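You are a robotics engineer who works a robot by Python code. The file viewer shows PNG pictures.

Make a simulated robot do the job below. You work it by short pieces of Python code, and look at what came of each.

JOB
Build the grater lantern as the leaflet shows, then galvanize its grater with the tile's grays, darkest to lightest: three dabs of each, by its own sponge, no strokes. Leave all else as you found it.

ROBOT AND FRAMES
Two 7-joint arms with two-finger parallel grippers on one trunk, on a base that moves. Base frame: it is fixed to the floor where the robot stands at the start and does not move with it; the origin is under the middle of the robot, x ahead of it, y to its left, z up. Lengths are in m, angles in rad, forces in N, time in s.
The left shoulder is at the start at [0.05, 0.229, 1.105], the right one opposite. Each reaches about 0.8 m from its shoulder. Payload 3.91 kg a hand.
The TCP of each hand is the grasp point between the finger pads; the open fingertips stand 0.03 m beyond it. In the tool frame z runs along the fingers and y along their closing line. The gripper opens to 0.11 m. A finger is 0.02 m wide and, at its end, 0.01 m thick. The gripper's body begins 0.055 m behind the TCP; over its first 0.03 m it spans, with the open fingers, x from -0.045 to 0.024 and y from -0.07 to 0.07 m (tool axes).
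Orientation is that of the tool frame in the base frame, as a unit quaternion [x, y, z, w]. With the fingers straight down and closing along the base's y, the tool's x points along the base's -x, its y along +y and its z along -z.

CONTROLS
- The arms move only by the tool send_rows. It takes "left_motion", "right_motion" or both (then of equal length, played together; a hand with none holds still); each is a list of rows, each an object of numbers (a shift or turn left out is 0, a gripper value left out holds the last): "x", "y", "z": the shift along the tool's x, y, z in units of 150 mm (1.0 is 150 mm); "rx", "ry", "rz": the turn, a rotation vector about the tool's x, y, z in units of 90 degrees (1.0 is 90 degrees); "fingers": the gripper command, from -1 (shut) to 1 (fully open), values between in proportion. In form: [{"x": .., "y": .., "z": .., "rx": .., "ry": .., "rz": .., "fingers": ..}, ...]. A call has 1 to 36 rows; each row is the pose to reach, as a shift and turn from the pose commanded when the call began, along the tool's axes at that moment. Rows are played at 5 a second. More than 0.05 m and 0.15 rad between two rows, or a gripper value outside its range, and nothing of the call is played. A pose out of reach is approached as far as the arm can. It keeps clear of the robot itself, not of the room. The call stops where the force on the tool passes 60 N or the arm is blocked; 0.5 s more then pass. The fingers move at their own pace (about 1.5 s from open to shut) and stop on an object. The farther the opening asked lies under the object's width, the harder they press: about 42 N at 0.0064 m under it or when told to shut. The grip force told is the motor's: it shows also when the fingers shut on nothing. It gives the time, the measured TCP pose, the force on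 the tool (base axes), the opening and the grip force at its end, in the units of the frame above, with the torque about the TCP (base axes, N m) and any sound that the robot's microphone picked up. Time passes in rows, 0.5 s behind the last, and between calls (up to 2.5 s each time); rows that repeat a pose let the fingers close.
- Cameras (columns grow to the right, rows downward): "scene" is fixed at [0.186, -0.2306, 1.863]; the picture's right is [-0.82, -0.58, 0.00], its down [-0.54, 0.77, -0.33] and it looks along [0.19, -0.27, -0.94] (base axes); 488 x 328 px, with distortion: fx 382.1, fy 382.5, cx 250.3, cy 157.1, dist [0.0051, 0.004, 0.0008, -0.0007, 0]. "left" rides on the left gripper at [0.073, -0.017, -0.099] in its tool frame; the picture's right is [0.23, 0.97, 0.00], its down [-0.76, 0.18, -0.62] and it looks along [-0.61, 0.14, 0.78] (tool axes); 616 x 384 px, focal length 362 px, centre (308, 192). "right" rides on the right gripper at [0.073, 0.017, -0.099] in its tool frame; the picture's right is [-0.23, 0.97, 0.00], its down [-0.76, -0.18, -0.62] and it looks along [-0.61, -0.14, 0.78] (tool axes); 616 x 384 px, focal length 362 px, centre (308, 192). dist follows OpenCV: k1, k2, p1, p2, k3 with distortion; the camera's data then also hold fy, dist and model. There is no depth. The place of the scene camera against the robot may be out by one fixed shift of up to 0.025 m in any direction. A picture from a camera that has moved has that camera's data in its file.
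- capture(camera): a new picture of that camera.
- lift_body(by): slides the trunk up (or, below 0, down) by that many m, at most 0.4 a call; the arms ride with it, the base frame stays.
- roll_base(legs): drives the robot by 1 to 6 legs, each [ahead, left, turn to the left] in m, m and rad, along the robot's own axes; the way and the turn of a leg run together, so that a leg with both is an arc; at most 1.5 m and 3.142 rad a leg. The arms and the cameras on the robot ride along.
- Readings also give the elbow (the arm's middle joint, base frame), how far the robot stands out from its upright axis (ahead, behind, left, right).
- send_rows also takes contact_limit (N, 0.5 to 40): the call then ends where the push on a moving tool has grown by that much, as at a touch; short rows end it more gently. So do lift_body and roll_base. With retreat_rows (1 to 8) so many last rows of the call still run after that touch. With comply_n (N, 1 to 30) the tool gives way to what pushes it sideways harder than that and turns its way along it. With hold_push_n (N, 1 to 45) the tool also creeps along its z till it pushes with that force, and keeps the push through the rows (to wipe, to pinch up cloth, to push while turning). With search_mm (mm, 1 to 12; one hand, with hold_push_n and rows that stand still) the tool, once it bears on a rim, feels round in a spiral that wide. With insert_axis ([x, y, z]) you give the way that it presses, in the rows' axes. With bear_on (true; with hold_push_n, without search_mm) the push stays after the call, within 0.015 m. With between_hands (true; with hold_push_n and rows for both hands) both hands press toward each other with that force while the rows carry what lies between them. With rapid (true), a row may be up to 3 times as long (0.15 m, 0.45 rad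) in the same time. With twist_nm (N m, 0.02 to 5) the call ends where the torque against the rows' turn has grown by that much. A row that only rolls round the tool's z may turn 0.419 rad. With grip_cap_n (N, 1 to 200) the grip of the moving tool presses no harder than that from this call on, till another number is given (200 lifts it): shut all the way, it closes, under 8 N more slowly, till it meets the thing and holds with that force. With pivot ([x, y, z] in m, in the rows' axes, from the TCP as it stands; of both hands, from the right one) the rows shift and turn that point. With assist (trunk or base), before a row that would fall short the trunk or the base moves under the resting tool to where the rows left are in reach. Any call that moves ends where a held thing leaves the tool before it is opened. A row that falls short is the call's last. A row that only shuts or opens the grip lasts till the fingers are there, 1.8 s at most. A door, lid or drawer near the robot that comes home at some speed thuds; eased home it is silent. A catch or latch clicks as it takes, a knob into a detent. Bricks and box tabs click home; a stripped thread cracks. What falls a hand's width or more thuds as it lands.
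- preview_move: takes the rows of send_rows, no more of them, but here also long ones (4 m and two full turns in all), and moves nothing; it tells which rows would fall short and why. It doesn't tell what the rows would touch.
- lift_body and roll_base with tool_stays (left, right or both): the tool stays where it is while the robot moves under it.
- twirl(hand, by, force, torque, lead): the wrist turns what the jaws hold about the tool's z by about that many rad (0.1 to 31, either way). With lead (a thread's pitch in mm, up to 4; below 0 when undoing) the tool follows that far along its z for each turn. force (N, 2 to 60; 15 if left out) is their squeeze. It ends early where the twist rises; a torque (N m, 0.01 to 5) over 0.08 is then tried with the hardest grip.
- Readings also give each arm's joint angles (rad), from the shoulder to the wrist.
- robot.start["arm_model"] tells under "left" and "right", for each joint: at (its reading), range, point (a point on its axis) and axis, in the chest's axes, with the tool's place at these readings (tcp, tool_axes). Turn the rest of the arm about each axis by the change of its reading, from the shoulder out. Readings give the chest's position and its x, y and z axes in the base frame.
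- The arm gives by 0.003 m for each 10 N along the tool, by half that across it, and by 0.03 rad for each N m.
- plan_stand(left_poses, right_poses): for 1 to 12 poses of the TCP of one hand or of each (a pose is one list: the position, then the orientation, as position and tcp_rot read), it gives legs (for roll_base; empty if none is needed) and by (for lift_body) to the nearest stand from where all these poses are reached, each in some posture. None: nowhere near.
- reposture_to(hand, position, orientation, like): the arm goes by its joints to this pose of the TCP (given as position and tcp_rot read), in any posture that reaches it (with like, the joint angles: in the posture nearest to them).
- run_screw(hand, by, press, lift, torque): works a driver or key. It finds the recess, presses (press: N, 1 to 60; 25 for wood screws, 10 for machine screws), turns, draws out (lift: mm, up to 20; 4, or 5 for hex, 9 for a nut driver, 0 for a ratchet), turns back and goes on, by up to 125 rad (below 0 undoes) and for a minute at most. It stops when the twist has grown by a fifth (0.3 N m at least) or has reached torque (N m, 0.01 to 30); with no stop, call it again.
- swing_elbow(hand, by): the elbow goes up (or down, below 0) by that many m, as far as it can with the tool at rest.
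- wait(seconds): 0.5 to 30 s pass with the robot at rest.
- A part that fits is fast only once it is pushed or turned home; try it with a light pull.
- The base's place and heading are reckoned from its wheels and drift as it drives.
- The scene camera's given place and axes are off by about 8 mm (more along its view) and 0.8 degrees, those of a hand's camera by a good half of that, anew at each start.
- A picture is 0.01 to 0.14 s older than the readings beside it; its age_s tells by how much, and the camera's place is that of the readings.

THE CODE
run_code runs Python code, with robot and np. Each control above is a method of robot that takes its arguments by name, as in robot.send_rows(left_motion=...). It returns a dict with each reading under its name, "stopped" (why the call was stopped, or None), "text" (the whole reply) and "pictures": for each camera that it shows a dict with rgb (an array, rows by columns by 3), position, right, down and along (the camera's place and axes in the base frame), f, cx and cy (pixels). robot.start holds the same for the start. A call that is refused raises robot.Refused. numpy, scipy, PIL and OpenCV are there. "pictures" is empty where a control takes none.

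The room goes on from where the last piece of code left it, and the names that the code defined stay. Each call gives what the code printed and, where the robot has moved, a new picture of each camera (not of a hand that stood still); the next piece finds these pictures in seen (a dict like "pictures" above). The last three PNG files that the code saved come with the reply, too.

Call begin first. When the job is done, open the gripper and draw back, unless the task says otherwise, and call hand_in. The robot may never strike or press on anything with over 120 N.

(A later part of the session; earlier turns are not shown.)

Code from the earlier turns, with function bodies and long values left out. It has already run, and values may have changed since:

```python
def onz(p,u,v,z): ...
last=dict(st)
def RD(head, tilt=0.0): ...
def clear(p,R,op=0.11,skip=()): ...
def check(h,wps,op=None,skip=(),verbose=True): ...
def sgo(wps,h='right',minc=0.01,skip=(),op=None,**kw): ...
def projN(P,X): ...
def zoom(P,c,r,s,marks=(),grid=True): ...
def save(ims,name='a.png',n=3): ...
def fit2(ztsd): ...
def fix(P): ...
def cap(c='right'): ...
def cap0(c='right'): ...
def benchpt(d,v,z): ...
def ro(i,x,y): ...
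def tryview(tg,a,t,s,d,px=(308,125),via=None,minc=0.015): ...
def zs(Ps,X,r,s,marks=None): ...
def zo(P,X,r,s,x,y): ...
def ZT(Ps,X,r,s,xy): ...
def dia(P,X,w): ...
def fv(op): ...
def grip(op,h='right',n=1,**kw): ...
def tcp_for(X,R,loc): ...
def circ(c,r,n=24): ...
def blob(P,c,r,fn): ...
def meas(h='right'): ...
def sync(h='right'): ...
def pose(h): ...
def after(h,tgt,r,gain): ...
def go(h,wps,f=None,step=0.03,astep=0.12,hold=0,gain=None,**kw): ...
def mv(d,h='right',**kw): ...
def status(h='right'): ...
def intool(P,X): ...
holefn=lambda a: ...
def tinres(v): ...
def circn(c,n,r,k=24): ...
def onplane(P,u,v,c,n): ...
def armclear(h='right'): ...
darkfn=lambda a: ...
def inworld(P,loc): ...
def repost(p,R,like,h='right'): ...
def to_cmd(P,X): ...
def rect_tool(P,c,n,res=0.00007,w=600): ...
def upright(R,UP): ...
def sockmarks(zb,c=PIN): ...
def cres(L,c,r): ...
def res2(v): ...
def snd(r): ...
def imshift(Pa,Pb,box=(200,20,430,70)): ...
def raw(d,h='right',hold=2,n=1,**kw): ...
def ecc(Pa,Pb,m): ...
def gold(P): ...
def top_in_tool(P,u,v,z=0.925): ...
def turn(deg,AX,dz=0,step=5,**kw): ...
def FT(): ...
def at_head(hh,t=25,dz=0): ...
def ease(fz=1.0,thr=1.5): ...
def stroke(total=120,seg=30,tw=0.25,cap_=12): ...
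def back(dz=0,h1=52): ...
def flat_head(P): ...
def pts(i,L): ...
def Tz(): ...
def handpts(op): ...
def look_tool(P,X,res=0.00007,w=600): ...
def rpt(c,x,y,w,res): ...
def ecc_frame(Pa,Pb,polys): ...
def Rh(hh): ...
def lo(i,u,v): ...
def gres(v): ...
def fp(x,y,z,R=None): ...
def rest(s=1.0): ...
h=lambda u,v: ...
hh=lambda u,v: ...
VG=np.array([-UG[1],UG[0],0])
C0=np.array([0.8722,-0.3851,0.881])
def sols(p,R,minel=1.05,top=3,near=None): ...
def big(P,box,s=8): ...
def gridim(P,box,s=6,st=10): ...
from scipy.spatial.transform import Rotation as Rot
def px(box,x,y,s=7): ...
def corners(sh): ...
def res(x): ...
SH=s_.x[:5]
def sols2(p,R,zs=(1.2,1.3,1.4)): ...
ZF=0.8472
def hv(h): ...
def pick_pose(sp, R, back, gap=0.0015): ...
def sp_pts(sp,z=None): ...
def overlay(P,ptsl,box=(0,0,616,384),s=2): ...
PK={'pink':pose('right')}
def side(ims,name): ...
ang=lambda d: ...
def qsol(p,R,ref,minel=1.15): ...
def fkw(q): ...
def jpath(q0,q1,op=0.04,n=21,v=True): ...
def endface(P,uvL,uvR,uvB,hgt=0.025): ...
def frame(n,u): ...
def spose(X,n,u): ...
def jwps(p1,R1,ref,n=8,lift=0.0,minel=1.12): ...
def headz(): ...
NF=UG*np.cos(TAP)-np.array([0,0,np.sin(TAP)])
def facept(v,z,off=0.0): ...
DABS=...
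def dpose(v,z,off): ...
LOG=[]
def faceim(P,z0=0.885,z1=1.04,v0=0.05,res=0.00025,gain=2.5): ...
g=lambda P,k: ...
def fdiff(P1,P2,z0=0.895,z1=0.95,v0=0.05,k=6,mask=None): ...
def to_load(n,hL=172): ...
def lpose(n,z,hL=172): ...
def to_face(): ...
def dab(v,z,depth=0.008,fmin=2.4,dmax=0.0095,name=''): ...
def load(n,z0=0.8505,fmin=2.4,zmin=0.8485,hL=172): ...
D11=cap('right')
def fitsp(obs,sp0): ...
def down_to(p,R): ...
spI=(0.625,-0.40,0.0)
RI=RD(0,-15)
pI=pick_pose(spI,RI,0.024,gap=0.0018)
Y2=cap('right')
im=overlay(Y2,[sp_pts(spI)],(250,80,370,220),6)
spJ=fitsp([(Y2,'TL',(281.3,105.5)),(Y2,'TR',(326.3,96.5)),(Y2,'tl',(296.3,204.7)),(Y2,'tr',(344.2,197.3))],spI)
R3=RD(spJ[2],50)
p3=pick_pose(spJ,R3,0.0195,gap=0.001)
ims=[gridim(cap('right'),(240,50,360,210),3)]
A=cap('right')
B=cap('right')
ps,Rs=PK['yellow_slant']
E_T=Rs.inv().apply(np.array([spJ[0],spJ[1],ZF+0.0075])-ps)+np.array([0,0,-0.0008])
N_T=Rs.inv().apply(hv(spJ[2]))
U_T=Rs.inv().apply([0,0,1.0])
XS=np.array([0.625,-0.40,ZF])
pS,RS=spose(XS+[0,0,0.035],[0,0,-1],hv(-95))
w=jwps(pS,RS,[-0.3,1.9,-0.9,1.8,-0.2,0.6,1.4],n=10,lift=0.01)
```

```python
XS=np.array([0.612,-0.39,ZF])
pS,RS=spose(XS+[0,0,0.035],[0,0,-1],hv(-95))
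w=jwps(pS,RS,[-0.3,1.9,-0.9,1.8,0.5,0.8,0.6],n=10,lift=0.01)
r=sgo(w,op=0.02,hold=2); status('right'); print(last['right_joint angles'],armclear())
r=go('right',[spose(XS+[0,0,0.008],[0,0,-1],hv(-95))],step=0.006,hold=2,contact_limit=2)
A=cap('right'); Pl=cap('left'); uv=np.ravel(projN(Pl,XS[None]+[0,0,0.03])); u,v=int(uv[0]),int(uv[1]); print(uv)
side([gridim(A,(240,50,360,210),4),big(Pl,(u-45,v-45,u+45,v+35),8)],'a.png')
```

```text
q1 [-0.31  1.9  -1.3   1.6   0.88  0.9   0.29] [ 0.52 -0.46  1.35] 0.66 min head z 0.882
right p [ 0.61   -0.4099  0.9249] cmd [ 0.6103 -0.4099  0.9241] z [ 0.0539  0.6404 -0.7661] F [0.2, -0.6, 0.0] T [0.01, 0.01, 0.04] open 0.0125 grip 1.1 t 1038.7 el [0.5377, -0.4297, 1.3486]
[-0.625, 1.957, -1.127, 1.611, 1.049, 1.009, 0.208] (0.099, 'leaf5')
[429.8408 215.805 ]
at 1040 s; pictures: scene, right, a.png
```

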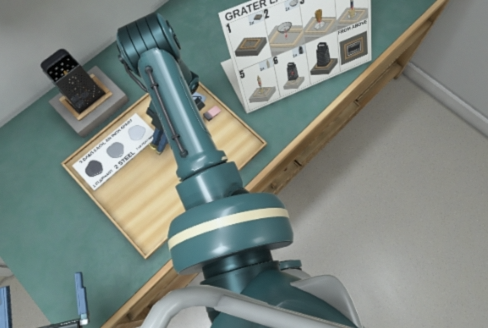

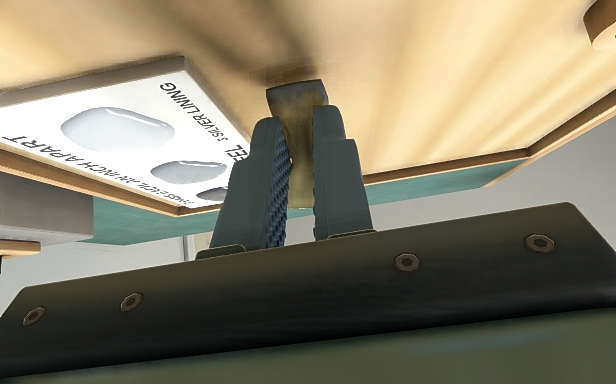

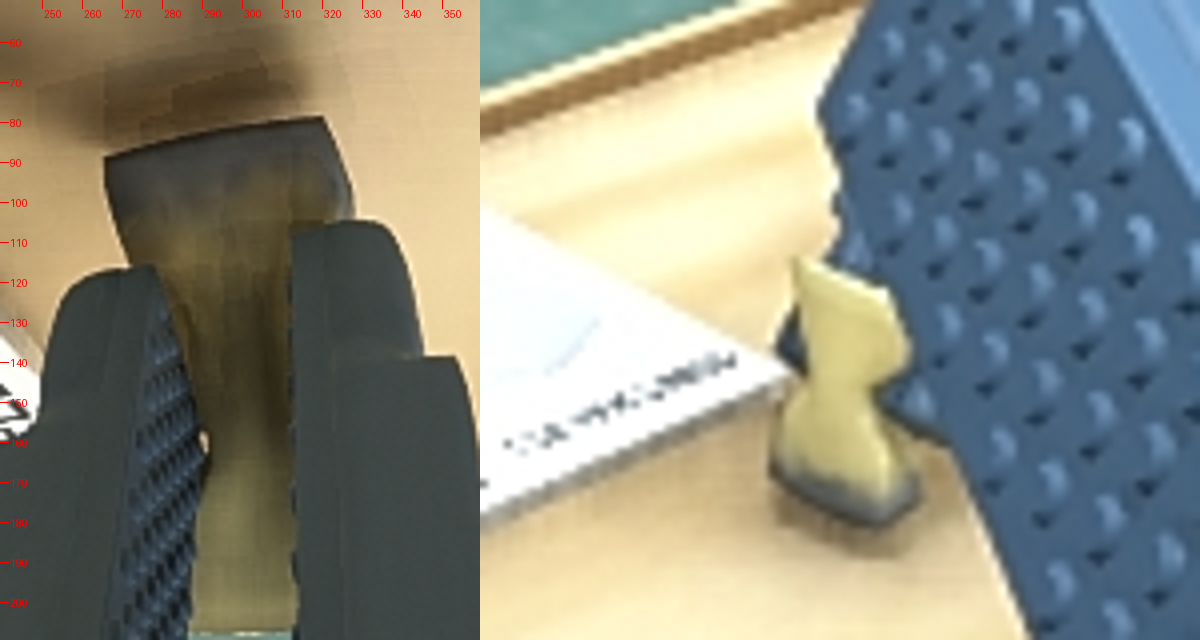

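```python
F0,T0=rest(1.0)
def lv(): return big(cap('left'),(u-35,v-35,u+25,v+30),5)
r=go('right',[spose(XS+[0,0,0.0003],[0,0,-1],hv(-95))],step=0.002,hold=2,contact_limit=2); F,T=rest(1.0); print(F-F0)
ims=[lv()]; ir=[big(cap('right'),(250,55,350,160),3)]
for op in (0.018,0.024,0.04):
    grip(op); ims.append(lv()); ir.append(big(cap('right'),(250,55,350,160),3))
side(ims,'a.png'); side(ir,'b.png')
```

```text
[0.09 0.05 0.37]
open 0.0177 grip 0.7
open 0.0238 grip 0.6
open 0.0397 grip 0.0
at 1046 s; pictures: scene, right, a.png, b.png
```

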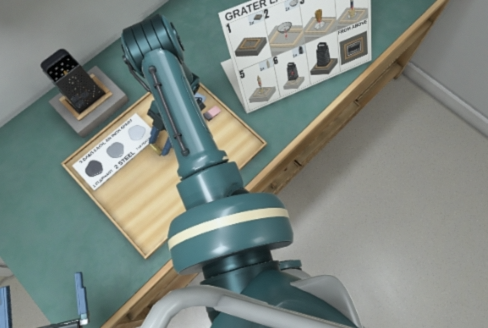

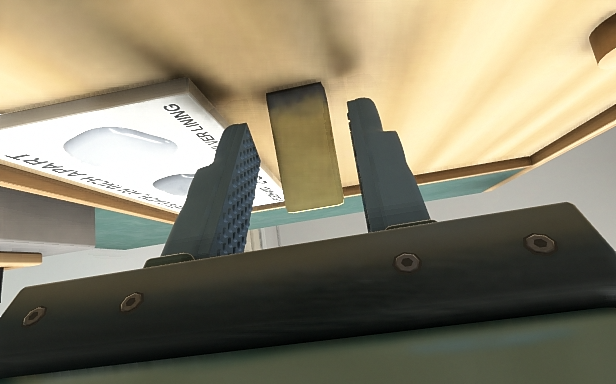

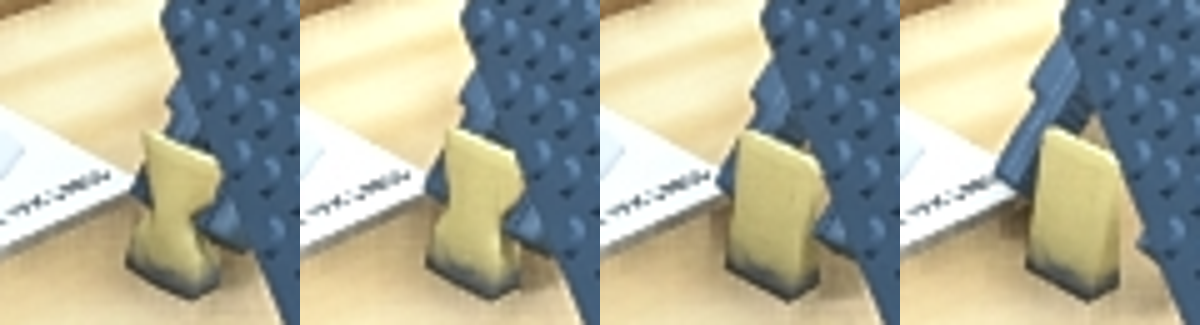

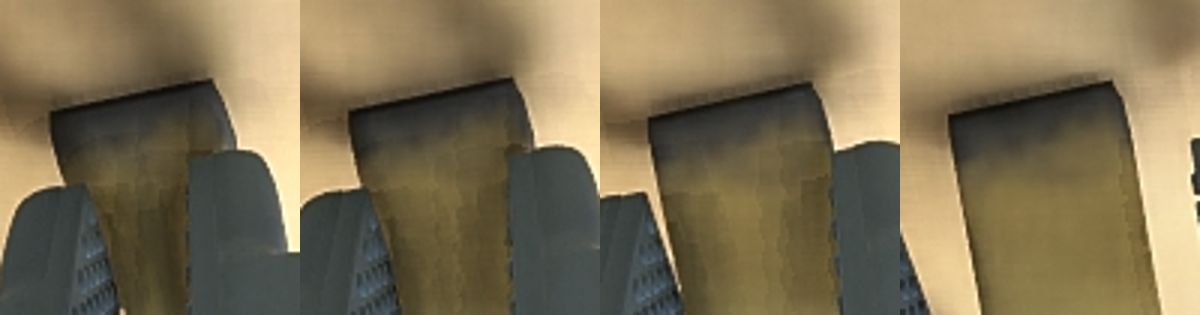

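```python
U1=cap('right')
a_=onz(U1,266,93,ZF); b_=onz(U1,321,81.7,ZF); t1=None
print(a_,b_,np.linalg.norm(a_-b_),ang(b_-a_))
hU=ang(b_-a_)+90   # heading from the end's centre to its 'top' edge (camera side)
if abs((hU+95+180)%360-180)>90: hU-=180
hU=(hU+180)%360-180
XU=(a_+b_)/2-hv(hU)*0.0078; print('upright centre',XU,'top side heading',hU)
p,R=pose('right')
r=go('right',[(p-R.apply([0,0,0.03])+np.array([0,0,0.01]),R),(p-R.apply([0,0,0.04])+np.array([0,0,0.06]),R)],step=0.012,hold=1)
# mirrored pink grasp
E_T=np.array([0.0149,0.0,0.0451]); N_T=np.array([0.6370,0.139,0.7583]); U_T=np.array([0.766,0,-0.643])
hL=hU-90
pG,RG=spose(XU,[0,0,-1],hv(hL)); print(hL,pG,RG.apply([0,1,0]))
w=jwps(pG+np.array([0,0,0.085]),RG,[0.2,1.7,-1.0,2.2,0.1,-0.9,2.3],n=10,lift=0.015)
print(check('right',w,op=0.04), min((p_+R_.apply([0.01,0,0.03]))[2] for p_,R_ in w))
sols2(pG,RG)
```

```text
[ 0.6235 -0.3966  0.8472] [ 0.6003 -0.3939  0.8472] 0.023328669709231756 173.30117855005653
upright centre [ 0.6128 -0.3875  0.8472] top side heading -96.69882144994347
-186.69882144994347 [ 0.596  -0.3793  0.8909] [ 0.1156  0.9835 -0.139 ]
q1 [ 0.18  2.   -1.29  2.38  0.19 -1.05  2.36] [ 0.49 -0.49  1.38] 0.13 min head z 0.932
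clear 0.087 leaf4 | every row is in reach 
(True, (0.08662217401222641, 'leaf4')) 0.9467708367123898
   br 1 none
   br -1  | el[ 0.47 -0.54  1.27] q[ 0.06 -1.13  2.14] M0.08 | el[ 0.52 -0.48  1.3 ] q[ 0.06 -1.11  2.48] M0.34 | el[ 0.57 -0.37  1.32] q[ 0.05 -1.09  2.92] M0.08
at 1048 s; pictures: scene, right
```

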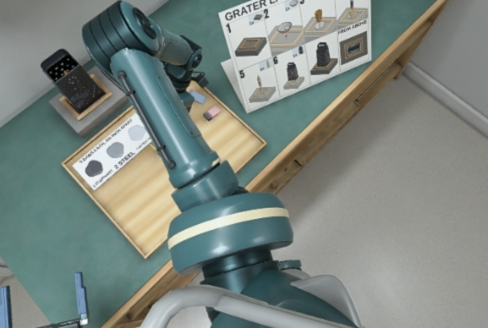

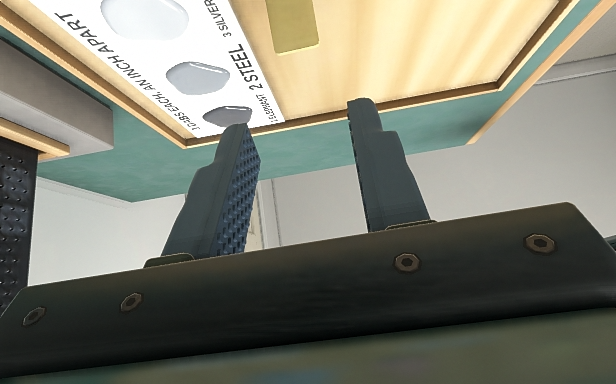

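```python
r=sgo(w,op=0.04,hold=1); status('right'); print(last['right_joint angles'],armclear())
bis=np.array([0,0,np.cos(0.134)])-hv(hU)*np.sin(0.134)
r=sgo([(pG+bis*0.045,RG)],op=0.04,hold=2,step=0.012); status('right'); print(last['right_joint angles'],armclear())
def up_pts(X,hU):
    c=corners(SH); M=np.array([[0,0,-1.0],np.cross(hv(hU),[0,0,-1.0]),hv(hU)]).T
    return {k:X+M@(np.array(v)-np.array([0,0,0.0077])) for k,v in c.items()}
U2=cap('right'); overlay(U2,[up_pts(XU,hU)],(200,0,400,200),4).save('a.png')
```

```text
right p [ 0.5973 -0.3791  0.9762] cmd [ 0.596  -0.3793  0.9759] z [ 0.6242 -0.1778 -0.7608] F [0.3, 0.1, 0.0] T [0.01, 0.0, 0.0] open 0.0397 grip 0.0 t 1053.0 el [0.4744, -0.506, 1.3731]
[0.361, 1.984, -1.419, 2.384, 0.213, -1.059, 2.271] (0.205, 'rings')
right p [ 0.597 -0.373  0.935] cmd [ 0.5967 -0.3734  0.9355] z [ 0.6241 -0.1775 -0.7609] F [-0.1, -0.4, 0.6] T [0.01, 0.0, 0.02] open 0.0397 grip 0.0 t 1054.3 el [0.4944, -0.5053, 1.3298]
[0.344, 1.834, -1.452, 2.292, 0.15, -1.11, 2.309] (0.165, 'rings')
at 1054 s; pictures: scene, right, a.png
```

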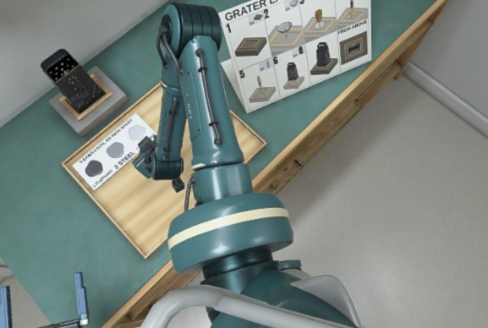

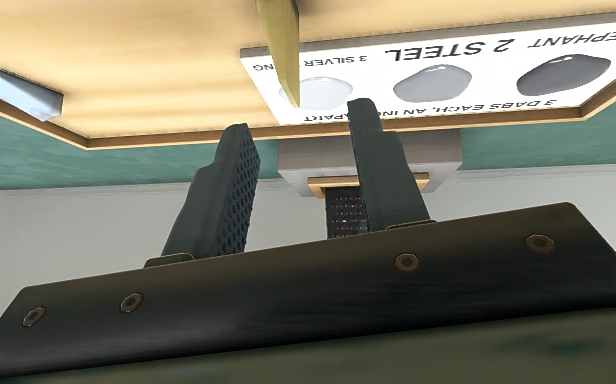

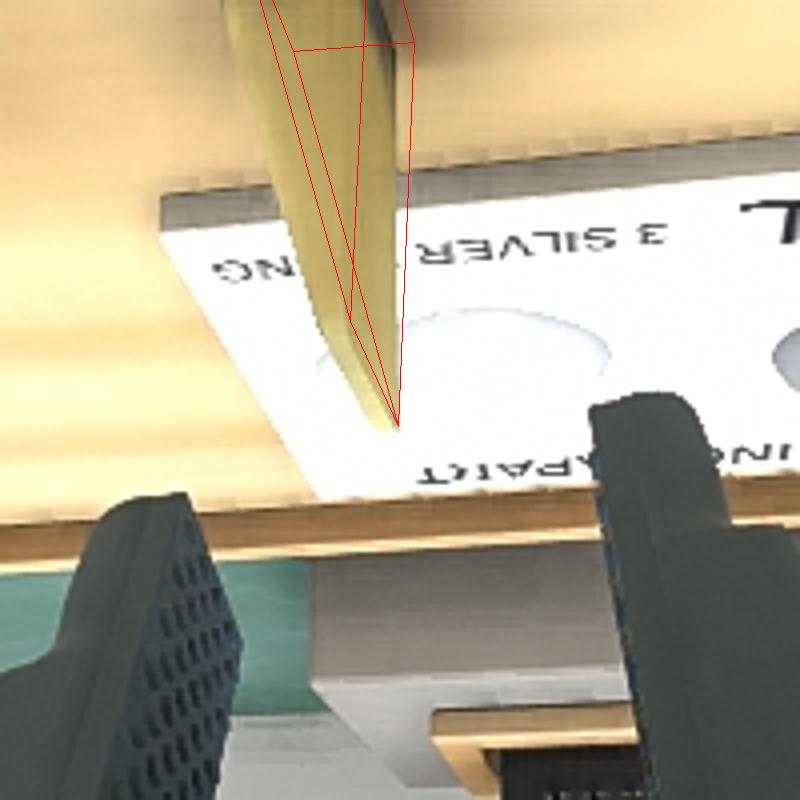

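```python
XU=XU+hv(hU)*0.003
pG,RG=spose(XU,[0,0,-1],hv(hL))
r=go('right',[(pG+bis*0.04,RG),(pG,RG)],step=0.006,hold=2,contact_limit=2); print(r['stopped']); status('right')
U3_=cap('right'); side([overlay(U3_,[up_pts(XU,hU)],(220,30,380,230),4),gridim(U3_,(220,30,380,230),4)],'a.png')
```

```text
None
right p [ 0.5959 -0.3817  0.891 ] cmd [ 0.5957 -0.3823  0.8909] z [ 0.6236 -0.1779 -0.7612] F [0.3, -0.6, -0.9] T [-0.01, 0.02, 0.0] open 0.0397 grip 0.1 t 1056.9 el [0.5054, -0.4984, 1.2916]
at 1057 s; pictures: scene, right, a.png
```

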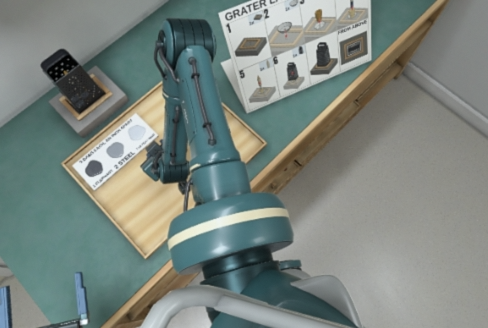

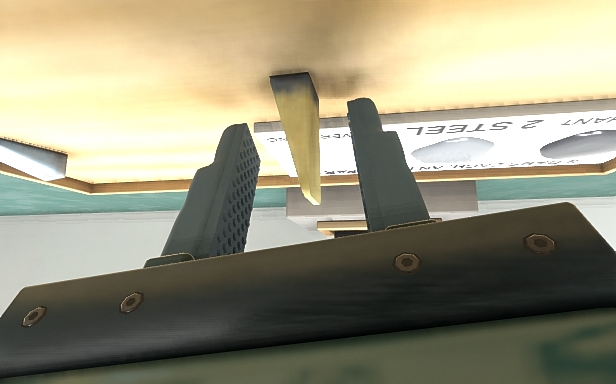

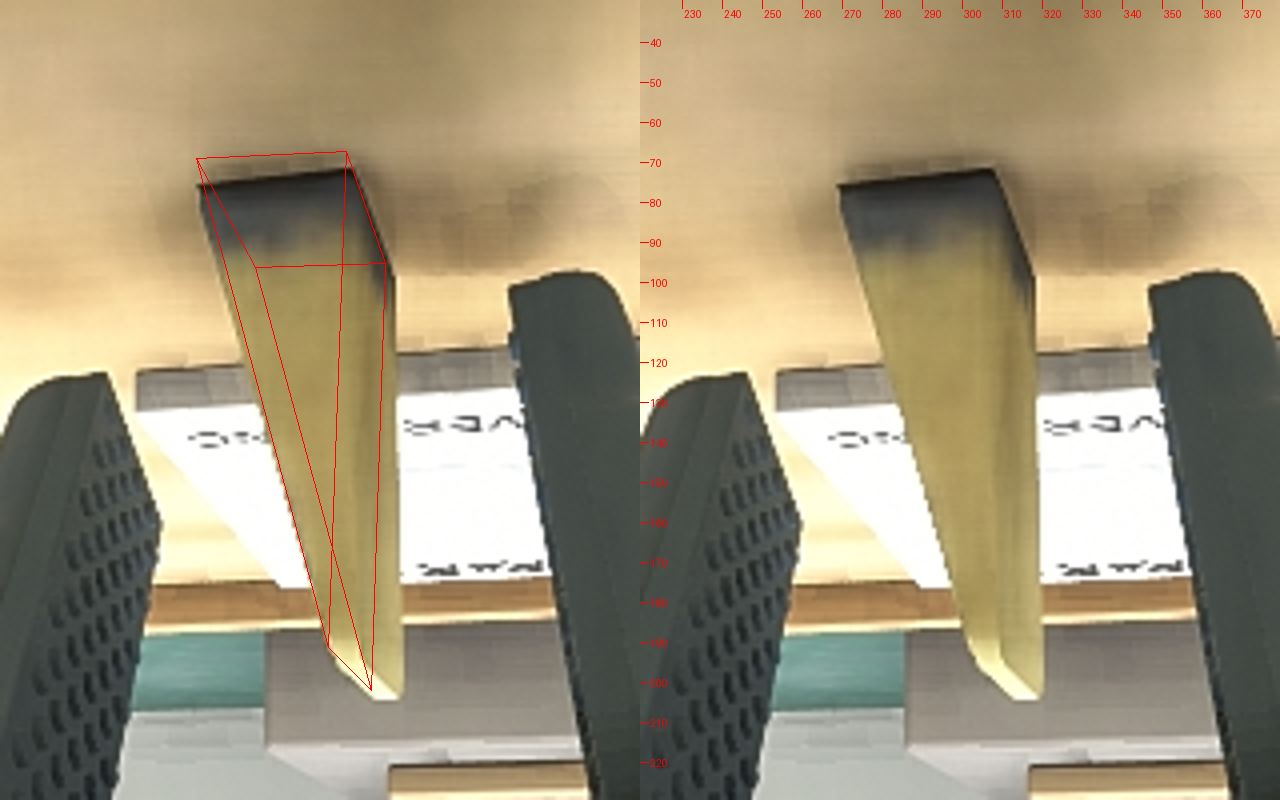

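```python
r=mv(bis*0.0027,hold=2)
grip(0.016); grip(0.011); grip(0.0052); F,T=rest(1.2); status('right')
A=cap('right'); PK['yellow_up']=pose('right')
r=mv([0,0,0.03],step=0.006,hold=2); status('right')
B=cap('right')
side([gridim(A,(250,45,340,145),7),gridim(B,(250,45,340,145),7)],'a.png')
```

```text
open 0.016 grip 0.0
open 0.0096 grip 0.4
open 0.0066 grip 0.1
right p [ 0.5953 -0.382   0.8932] cmd [ 0.5957 -0.382   0.8936] z [ 0.6267 -0.1794 -0.7583] F [0.0, -0.5, -0.8] T [-0.03, 0.0, 0.01] open 0.0055 grip 3.8 t 1062.6 el [0.5069, -0.4951, 1.2984]
right p [ 0.5961 -0.3805  0.9228] cmd [ 0.5957 -0.382   0.9236] z [ 0.6264 -0.1795 -0.7586] F [0.9, 0.8, -0.4] T [0.0, -0.02, 0.03] open 0.0055 grip 3.6 t 1064.2 el [0.4995, -0.5022, 1.3243]
at 1064 s; pictures: scene, right, a.png
```

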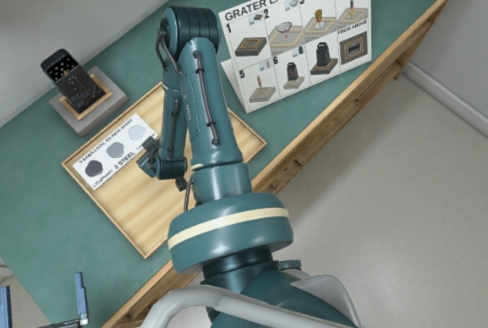

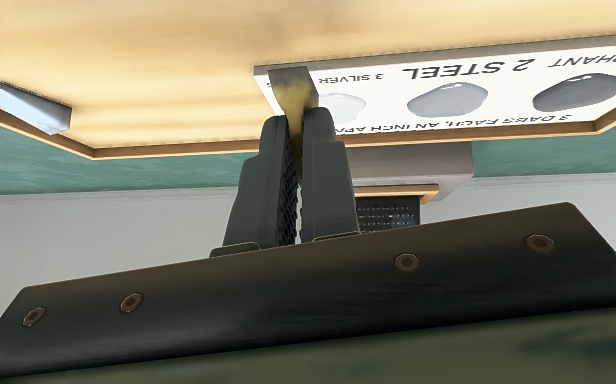

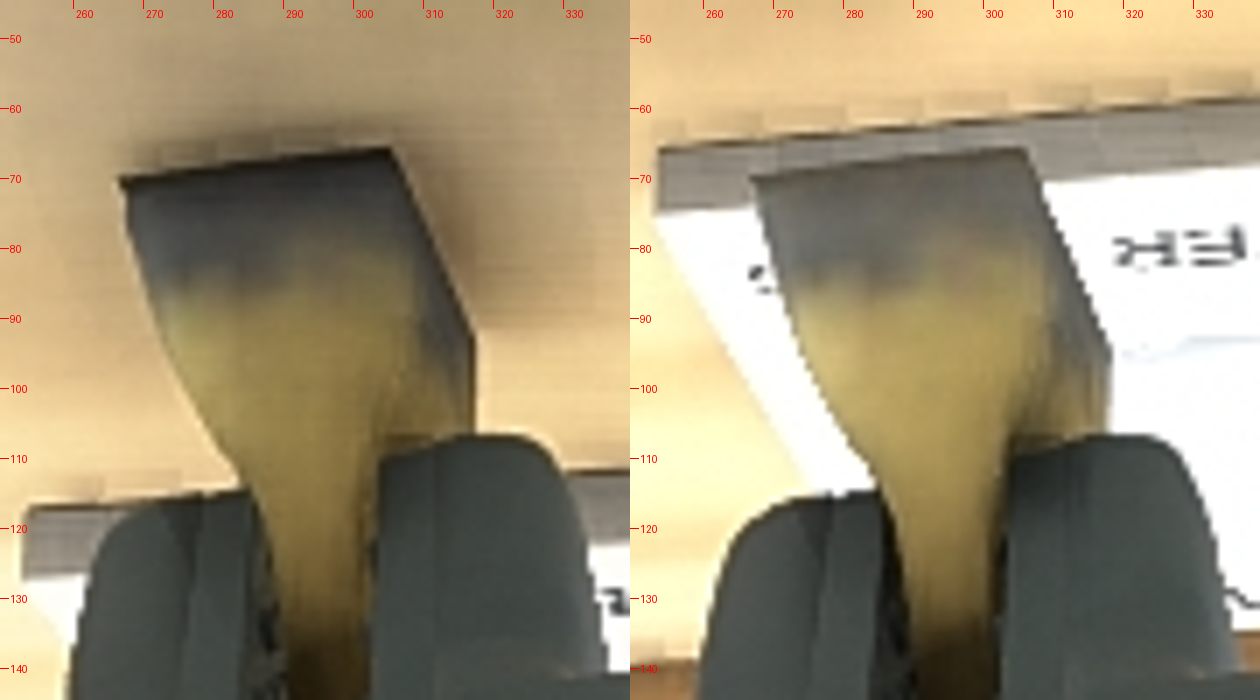

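```python
r=sgo([lpose('yellow',0.90)],op=0.006,hold=2,step=0.02); status('right'); print(last['right_joint angles'],armclear())
r=go('right',[lpose('yellow',0.872)],step=0.008,hold=2); A=cap('right')
Lp=load('yellow',z0=0.852); B=cap('right')
side([big(P_,(210,10,370,150),3) for P_ in (A,Lp,B)],'a.png')
```

```text
right p [ 0.6919 -0.3122  0.944 ] cmd [ 0.6919 -0.3113  0.9438] z [ 0.6228 -0.1934 -0.7581] F [0.1, -0.3, -1.4] T [-0.01, 0.01, 0.03] open 0.0055 grip 3.5 t 1066.1 el [0.514, -0.4908, 1.2858]
[0.456, 1.669, -1.199, 2.018, 0.489, -1.121, 1.92] (0.185, 'bench')
  load z 0.852 None [0.04 0.09 1.64]
  load z 0.851 None [-0.26 -0.02  1.93]
  load z 0.85 None [-0.35  0.08  2.33]
  load z 0.849 None [-0.45 -0.1   2.59]
at 1078 s; pictures: scene, right, a.png
```

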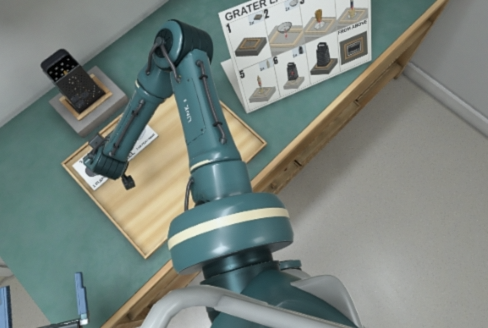

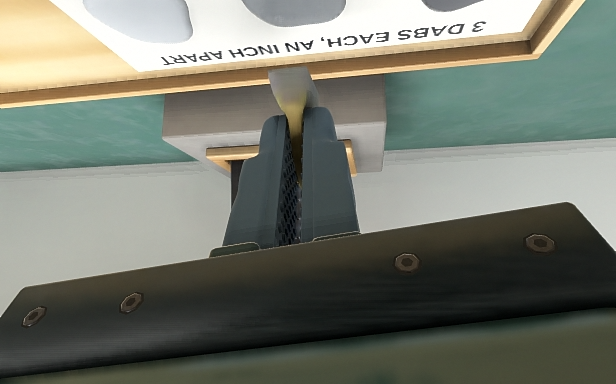

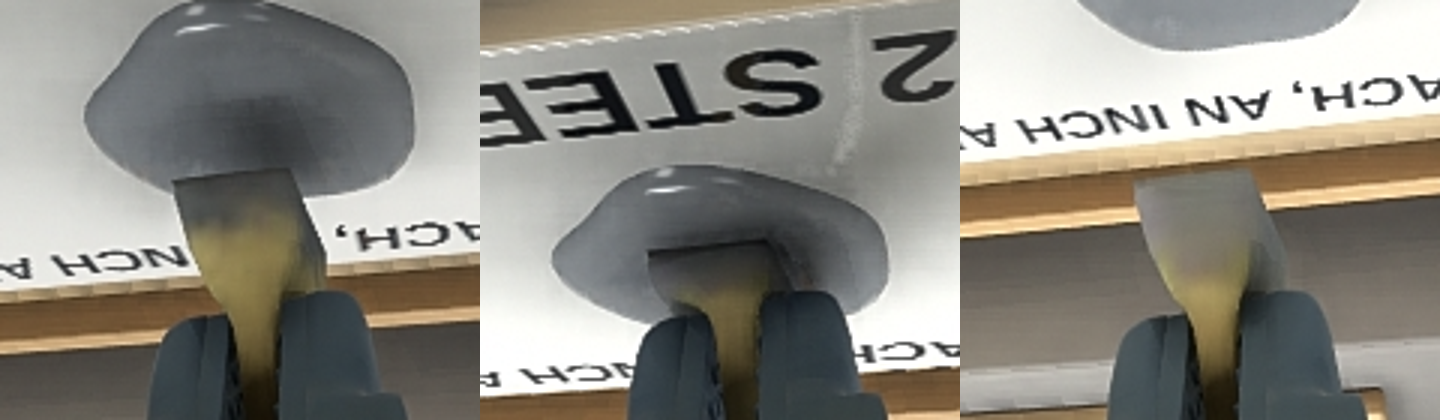

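```python
DABS['yellow']=[(-0.027,0.949),(0.0,0.9645),(-0.027,0.980)]
DABS['blue']=[(0.026,0.980),(-0.001,0.9955),(0.026,1.011)]
QD=[-0.2,1.8,-0.8,2.0,0.0,-1.09,-0.7]
to_face()
r=sgo([dpose(*DABS['yellow'][0],0.02)],op=0.006,hold=2,step=0.015); E1=cap('right'); print(last['right_joint angles'],armclear())
Pd=dab(*DABS['yellow'][0],depth=0.008,name='yellow'); E2=cap('right')
side([faceim(P_,z1=0.99,gain=2) for P_ in (E1,E2)]+[big(Pd,(220,10,360,150),3)],'b.png')
```

```text
q1 [-0.23  1.98 -0.87  2.02  0.02 -0.76 -0.56] [ 0.52 -0.45  1.38] 0.49 min head z 0.913
[-0.08, 1.944, -0.958, 2.023, 0.065, -0.764, -0.675] (0.188, 'shelf')
[-0.035, 1.925, -1.072, 1.752, -0.066, -0.501, -0.569] (0.143, 'grater')
  stop None depth 0.008 f 2.05
  depth 0.0095 f 1.76
yellow dab at v,z -0.0273 0.9489 F [-1.77  0.01  0.26] grip 0.0055 2.9
at 1095 s; pictures: scene, right, b.png
```

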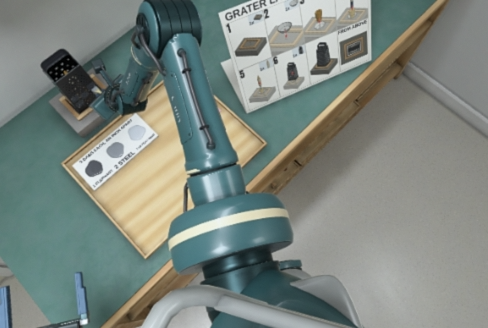

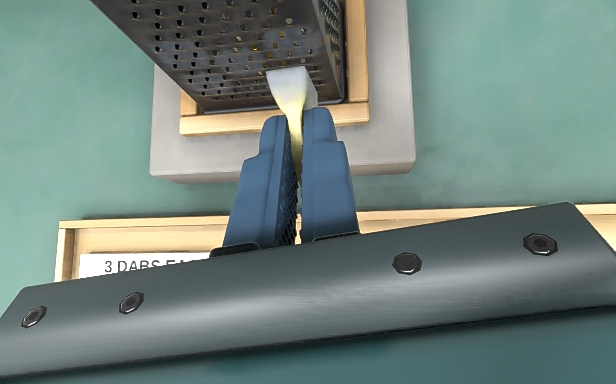

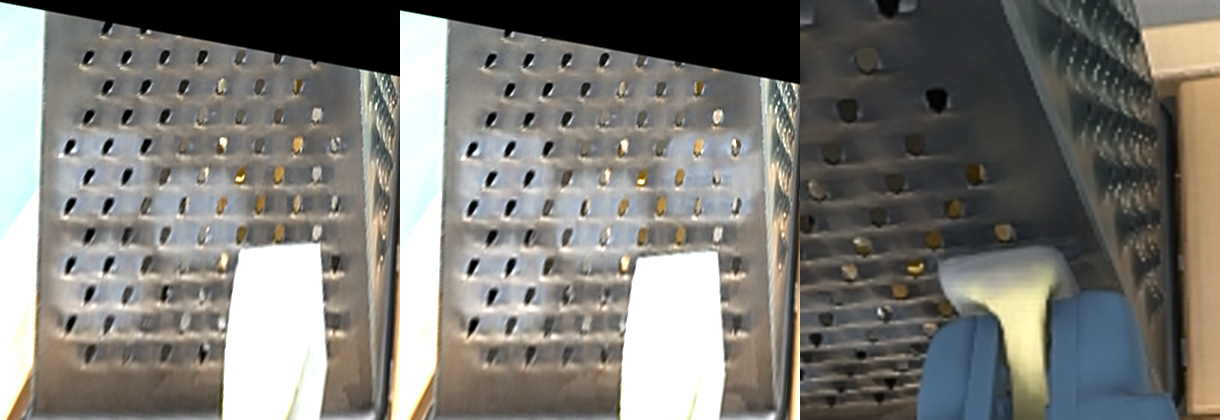

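```python
pv=np.array([0.75,-0.335,0.965]); Rv=RD(-10,76)
r=sgo([dpose(0.0,0.95,0.05),(pv,Rv)],op=0.006,hold=2); E3=cap('right'); Pl=cap('left')
side([faceim(E3,z1=1.0,gain=1.8),big(g(E3,1.5),(270,0,450,170),3),gridim(E3,(250,45,340,145),4)],'b.png')
```

```text
at 1096 s; pictures: scene, right, b.png
```

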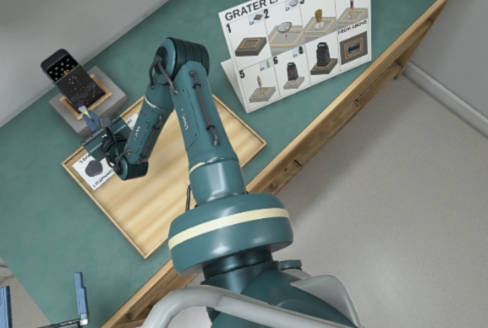

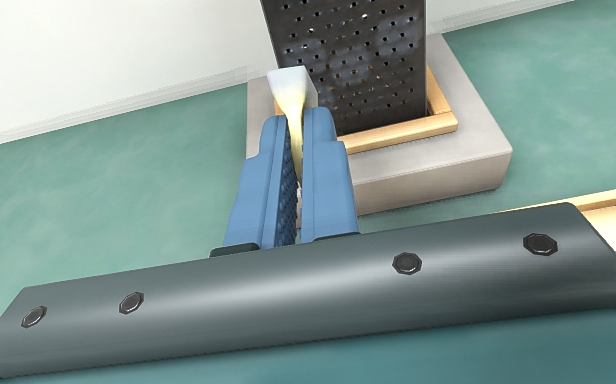

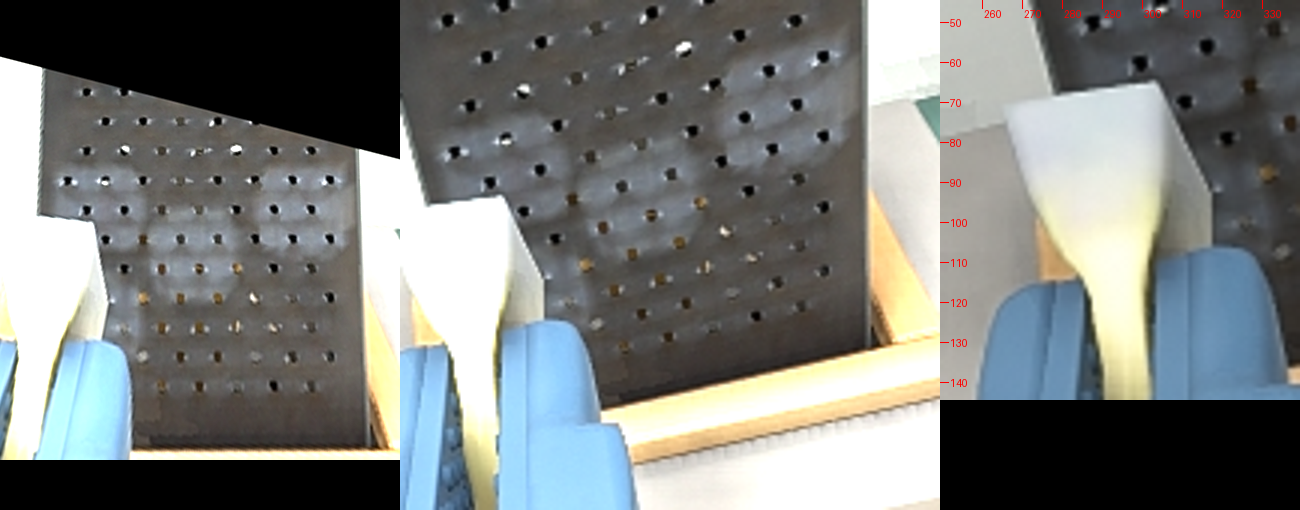

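```python
def meanat(P,v,z,r=0.008,z1=1.04):
    im=np.array(faceim(P,z1=z1,gain=1.0)).astype(float); H,W=im.shape[:2]
    yy,xx=np.mgrid[:H,:W]; m=((0.05-xx*0.00025-v)**2+(z1-yy*0.00025-z)**2<r*r)&(im.max(2)<130)&(im.max(2)>3)
    return np.median(im[m],0) if m.sum()>50 else None
for nm,P_ in (('E3',E3),('E1',E1),('E2',E2),('D11',D11)):
    print(nm,[ (k,meanat(P_,*vz)) for k,vz in dict(d1=(0.025,0.92),d2=(0,0.936),d3=(0.025,0.949),s1=(-0.026,0.948),bg1=(-0.025,0.92),bg2=(0,0.965)).items()])
```

```text
E3 [('d1', array([79., 84., 83.])), ('d2', array([75., 78., 81.])), ('d3', array([70., 72., 75.])), ('s1', array([76., 78., 80.])), ('bg1', array([54., 52., 49.])), ('bg2', array([55., 54., 52.]))]
E1 [('d1', array([86., 87., 90.])), ('d2', array([82., 85., 88.])), ('d3', array([84., 86., 89.])), ('s1', array([61., 58., 54.])), ('bg1', array([61., 57., 52.])), ('bg2', array([62., 60., 58.]))]
E2 [('d1', array([92., 93., 95.])), ('d2', array([89., 91., 94.])), ('d3', array([88., 89., 92.])), ('s1', array([84., 87., 89.])), ('bg1', array([72., 68., 64.])), ('bg2', array([65., 63., 61.]))]
D11 [('d1', array([78., 81., 84.])), ('d2', array([80., 83., 86.])), ('d3', array([78., 80., 84.])), ('s1', array([60., 59., 58.])), ('bg1', None), ('bg2', array([59., 58., 56.]))]
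at 1096 s; pictures: none, as the robot has not moved
```

```python
def dab2(v,z,depths=(0.005,0.007,0.0085),fmin=2.6,name=''):
    r=go('right',[dpose(v,z,0.008)],step=0.01,hold=1)
    F0,T0=rest(3.0); Ps=[]
    for d in depths:
        r=go('right',[dpose(v,z,-d)],step=0.003,hold=6,contact_limit=4.0)
        Fm=np.array(last['right_mean force'])-F0; f=-Fm@NF; print('  depth',d,'f',round(f,2),Fm.round(2),r['stopped'],last['right_grasp_force'])
        Ps.append(cap('right'))
        if f>=fmin or r['stopped']: break
    p1=np.array(last['right_position']); Rm=Rot.from_quat(last['right_tcp_rot']); Em=p1+Rm.apply(E_T)
    r=go('right',[dpose(v,z,0.02)],step=0.004,hold=1)
    LOG.append((name,v,z,d,f,Em)); print(name,'dab at v,z',((Em-C0)@VG).round(4),Em[2].round(4))
    return Ps
to_load('yellow'); Lp=load('yellow',z0=0.8495); to_face()
r=sgo([dpose(*DABS['yellow'][1],0.02)],op=0.006,hold=2,step=0.015); E4=cap('right'); print(last['right_joint angles'],armclear())
Ps=dab2(*DABS['yellow'][1],name='yellow'); E5=cap('right')
side([big(g(P_,1.4),(230,30,350,140),3) for P_ in Ps],'a.png')
side([faceim(P_,z1=1.0,gain=2) for P_ in (E4,E5)],'b.png')
print([ (k,meanat(E5,*vz)) for k,vz in dict(d3=(0.025,0.949),s1=(-0.026,0.948),s2=(0,0.966),bg=(-0.025,0.975)).items()])
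```

```text
q1 [-0.02  1.71 -0.77  2.02  0.5  -1.09  1.99] [ 0.52 -0.48  1.3 ] 0.49 min head z 0.898
[0.492, 1.663, -1.229, 2.014, 0.496, -1.129, 1.918] (0.181, 'bench')
  load z 0.8495 None [-0.19  0.65  2.73]
q1 [-0.21  1.99 -0.88  2.03  0.03 -0.76 -0.57] [ 0.52 -0.45  1.38] 0.48 min head z 0.913
[-0.01, 1.922, -1.002, 2.021, 0.075, -0.771, -0.719] (0.19, 'shelf')
[-0.026, 1.936, -0.988, 1.791, 0.112, -0.532, -0.749] (0.146, 'grater')
  depth 0.005 f 1.65 [-1.72 -0.27 -0.26] None 4.0
  depth 0.007 f 1.97 [-1.99 -0.06  0.21] None 3.7
  depth 0.0085 f 2.62 [-2.68 -0.22  0.06] None 3.5
yellow dab at v,z 0.0008 0.9635
[('d3', array([87., 89., 92.])), ('s1', array([91., 93., 96.])), ('s2', array([82., 85., 89.])), ('bg', array([69., 67., 64.]))]
at 1133 s; pictures: scene, right, a.png, b.png
```

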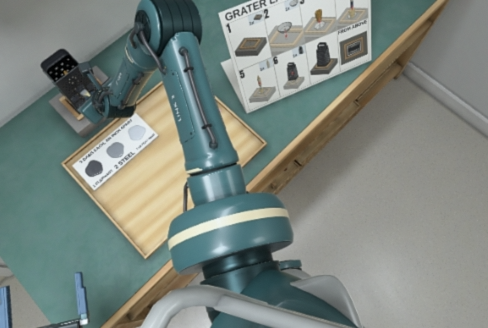

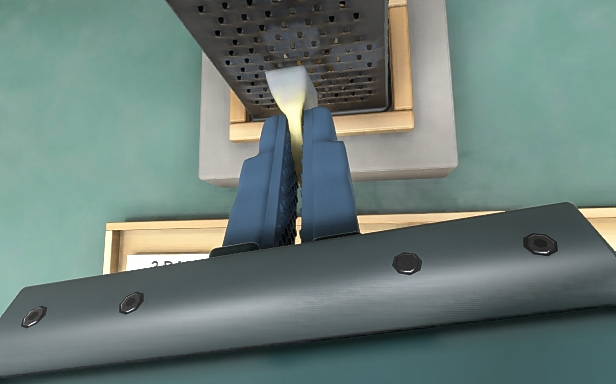

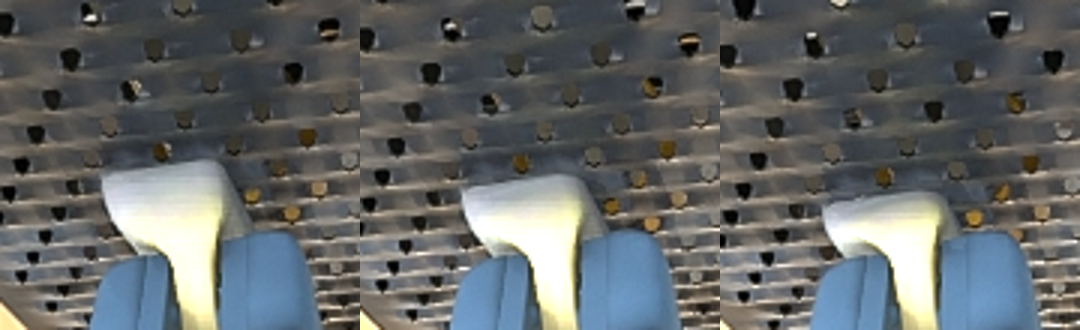

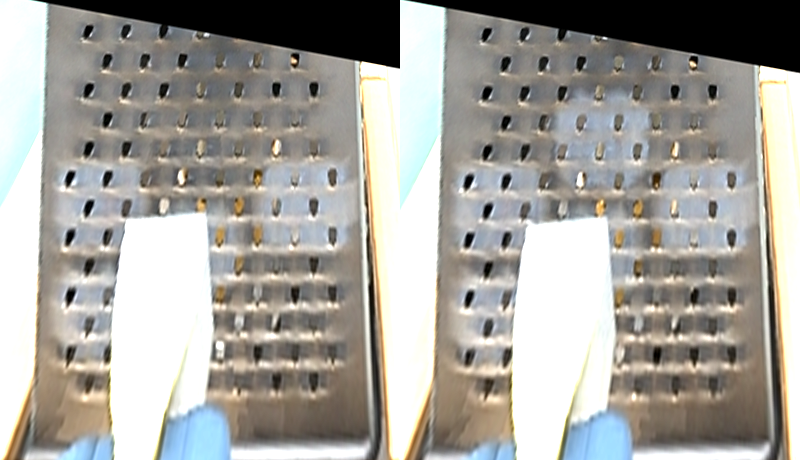

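```python
to_load('yellow'); Lp=load('yellow',z0=0.8495); to_face()
r=sgo([dpose(*DABS['yellow'][2],0.02)],op=0.006,hold=2,step=0.015); E6=cap('right'); print(last['right_joint angles'],armclear())
Ps=dab2(*DABS['yellow'][2],depths=(0.0075,0.0085),fmin=2.1,name='yellow'); E7=cap('right')
pv=np.array([0.745,-0.325,0.99]); Rv=RD(-12,76)
r=sgo([dpose(0.0,0.975,0.05),(pv,Rv)],op=0.006,hold=2); E8=cap('right')
side([faceim(P_,z1=1.02,gain=2) for P_ in (E6,E7,E8)],'b.png')
```

```text
q1 [-0.02  1.71 -0.77  2.02  0.5  -1.09  1.99] [ 0.52 -0.48  1.3 ] 0.49 min head z 0.898
[0.513, 1.662, -1.255, 2.018, 0.48, -1.129, 1.929] (0.181, 'bench')
  load z 0.8495 None [-0.03  0.56  3.09]
q1 [-0.22  1.99 -0.88  2.03  0.02 -0.76 -0.57] [ 0.52 -0.45  1.38] 0.49 min head z 0.913
[0.042, 1.911, -1.04, 2.021, 0.084, -0.773, -0.752] (0.191, 'shelf')
[0.079, 1.997, -1.129, 1.805, 0.028, -0.471, -0.674] (0.15, 'grater')
  depth 0.0075 f 2.55 [-2.58 -0.08  0.29] None 3.4
yellow dab at v,z -0.0263 0.979
at 1167 s; pictures: scene, right, b.png
```

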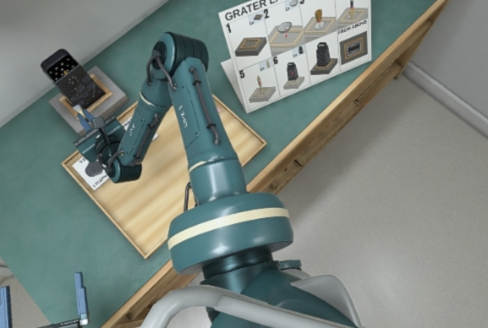

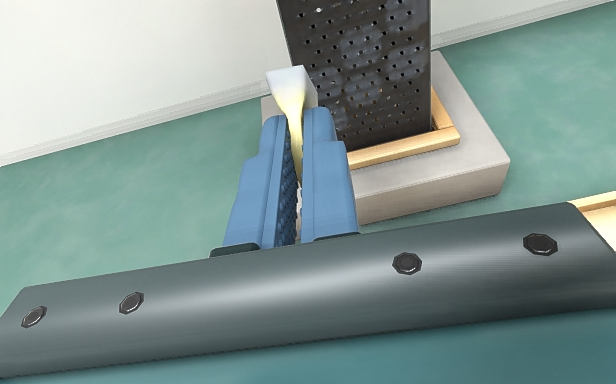

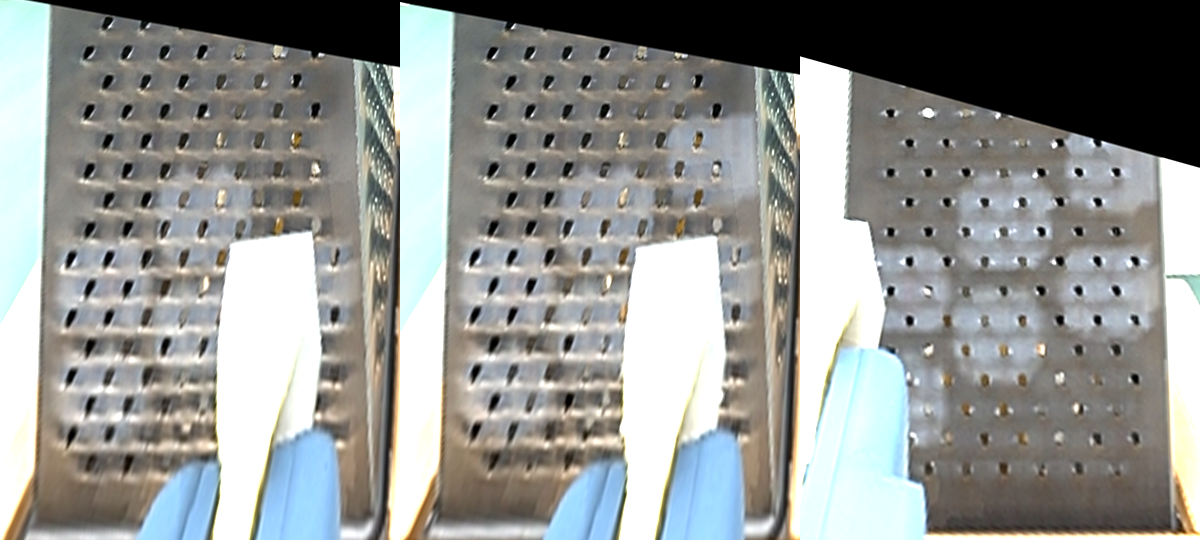

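```python
def set_side(dy=0.014,hdg=8.0):
    Rs=RD(hdg,50); ps=PK['pink_slant'][0]+np.array([0,dy,0])
    r=sgo([(np.array([0.68,-0.37,0.965]),RD(0,58)),(ps+np.array([0.01,0,0.06]),Rs),(ps+np.array([0,0,0.008]),Rs)],op=0.006,hold=1,minc=0.008)
    F0,T0=rest(2.0)
    for dz in (0.003,0.0015,0.0003):
        r=go('right',[(ps+np.array([0,0,dz]),Rs)],step=0.002,hold=1,contact_limit=1.5); F,T=rest(1.5); print(dz,r['stopped'],(F-F0).round(2),last['right_position'])
        if (F-F0)[2]>0.35 or r['stopped']: break
    A=cap('right')
    grip(0.012); grip(0.02); grip(0.06); B=cap('right')
    side([gridim(A,(230,40,370,230),4),gridim(B,(230,40,370,230),4)],'a.png')
set_side()
```

```text
0.003 None [-0.24 -0.01 -0.11] [0.5813, -0.3856, 0.8794]
0.0015 None [ 0.02 -0.01  0.16] [0.581, -0.3846, 0.8776]
0.0003 None [-0.03 -0.21  0.47] [0.5812, -0.3857, 0.8774]
open 0.0125 grip 0.0
open 0.0205 grip 0.0
open 0.0603 grip 0.0
at 1180 s; pictures: scene, right, a.png
```

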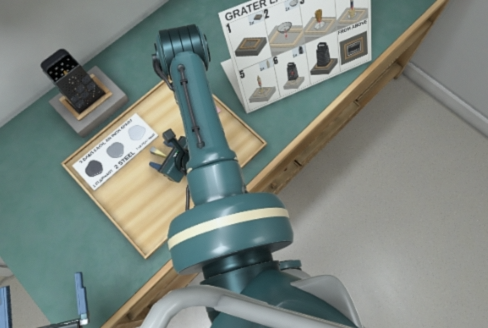

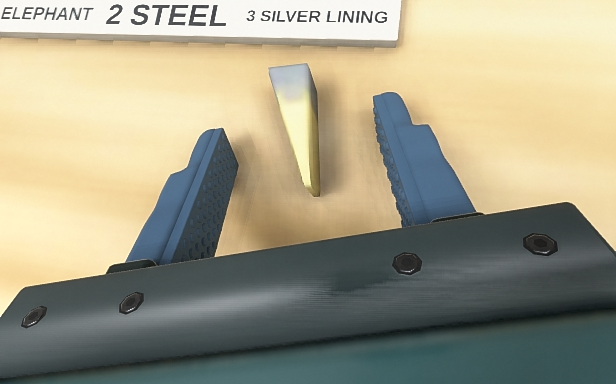

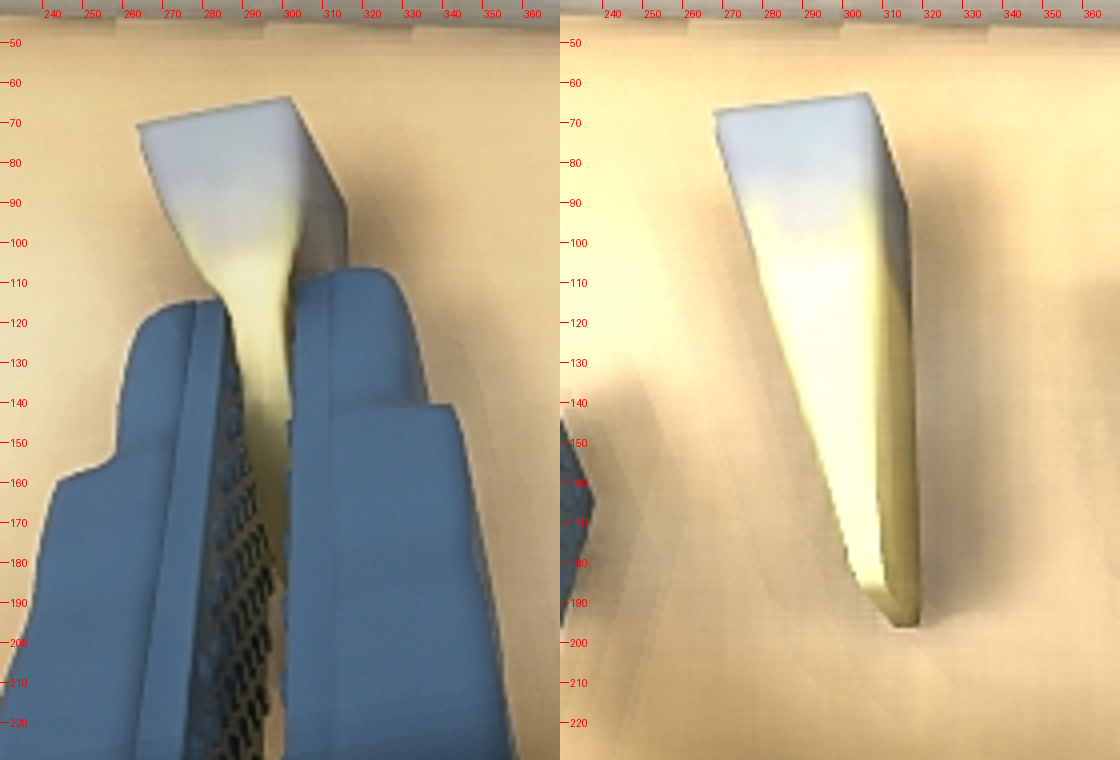

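```python
def topple(sign,hdg):
    yl=np.cross([0,0,1],hv(hdg))*sign
    r=mv(hv(hdg)*0.005+np.array([0,0,0.012]),step=0.004,hold=1)
    r=mv(yl*0.024,step=0.006,hold=1); A=cap('right')
    r=mv(yl*0.013,step=0.002,hold=2,contact_limit=2); print(r['stopped']); B=cap('right')
    r=mv(np.array([-0.005,0,0.03])-yl*0.015,step=0.008,hold=2); Cc=cap('right')
    side([big(P_,(180,40,380,240),2) for P_ in (A,B)],'a.png'); gridim(Cc,(220,80,350,230),6).save('b.png'); return Cc
Cc=topple(-1,8.0)
```

```text
None
at 1187 s; pictures: scene, right, a.png, b.png
```

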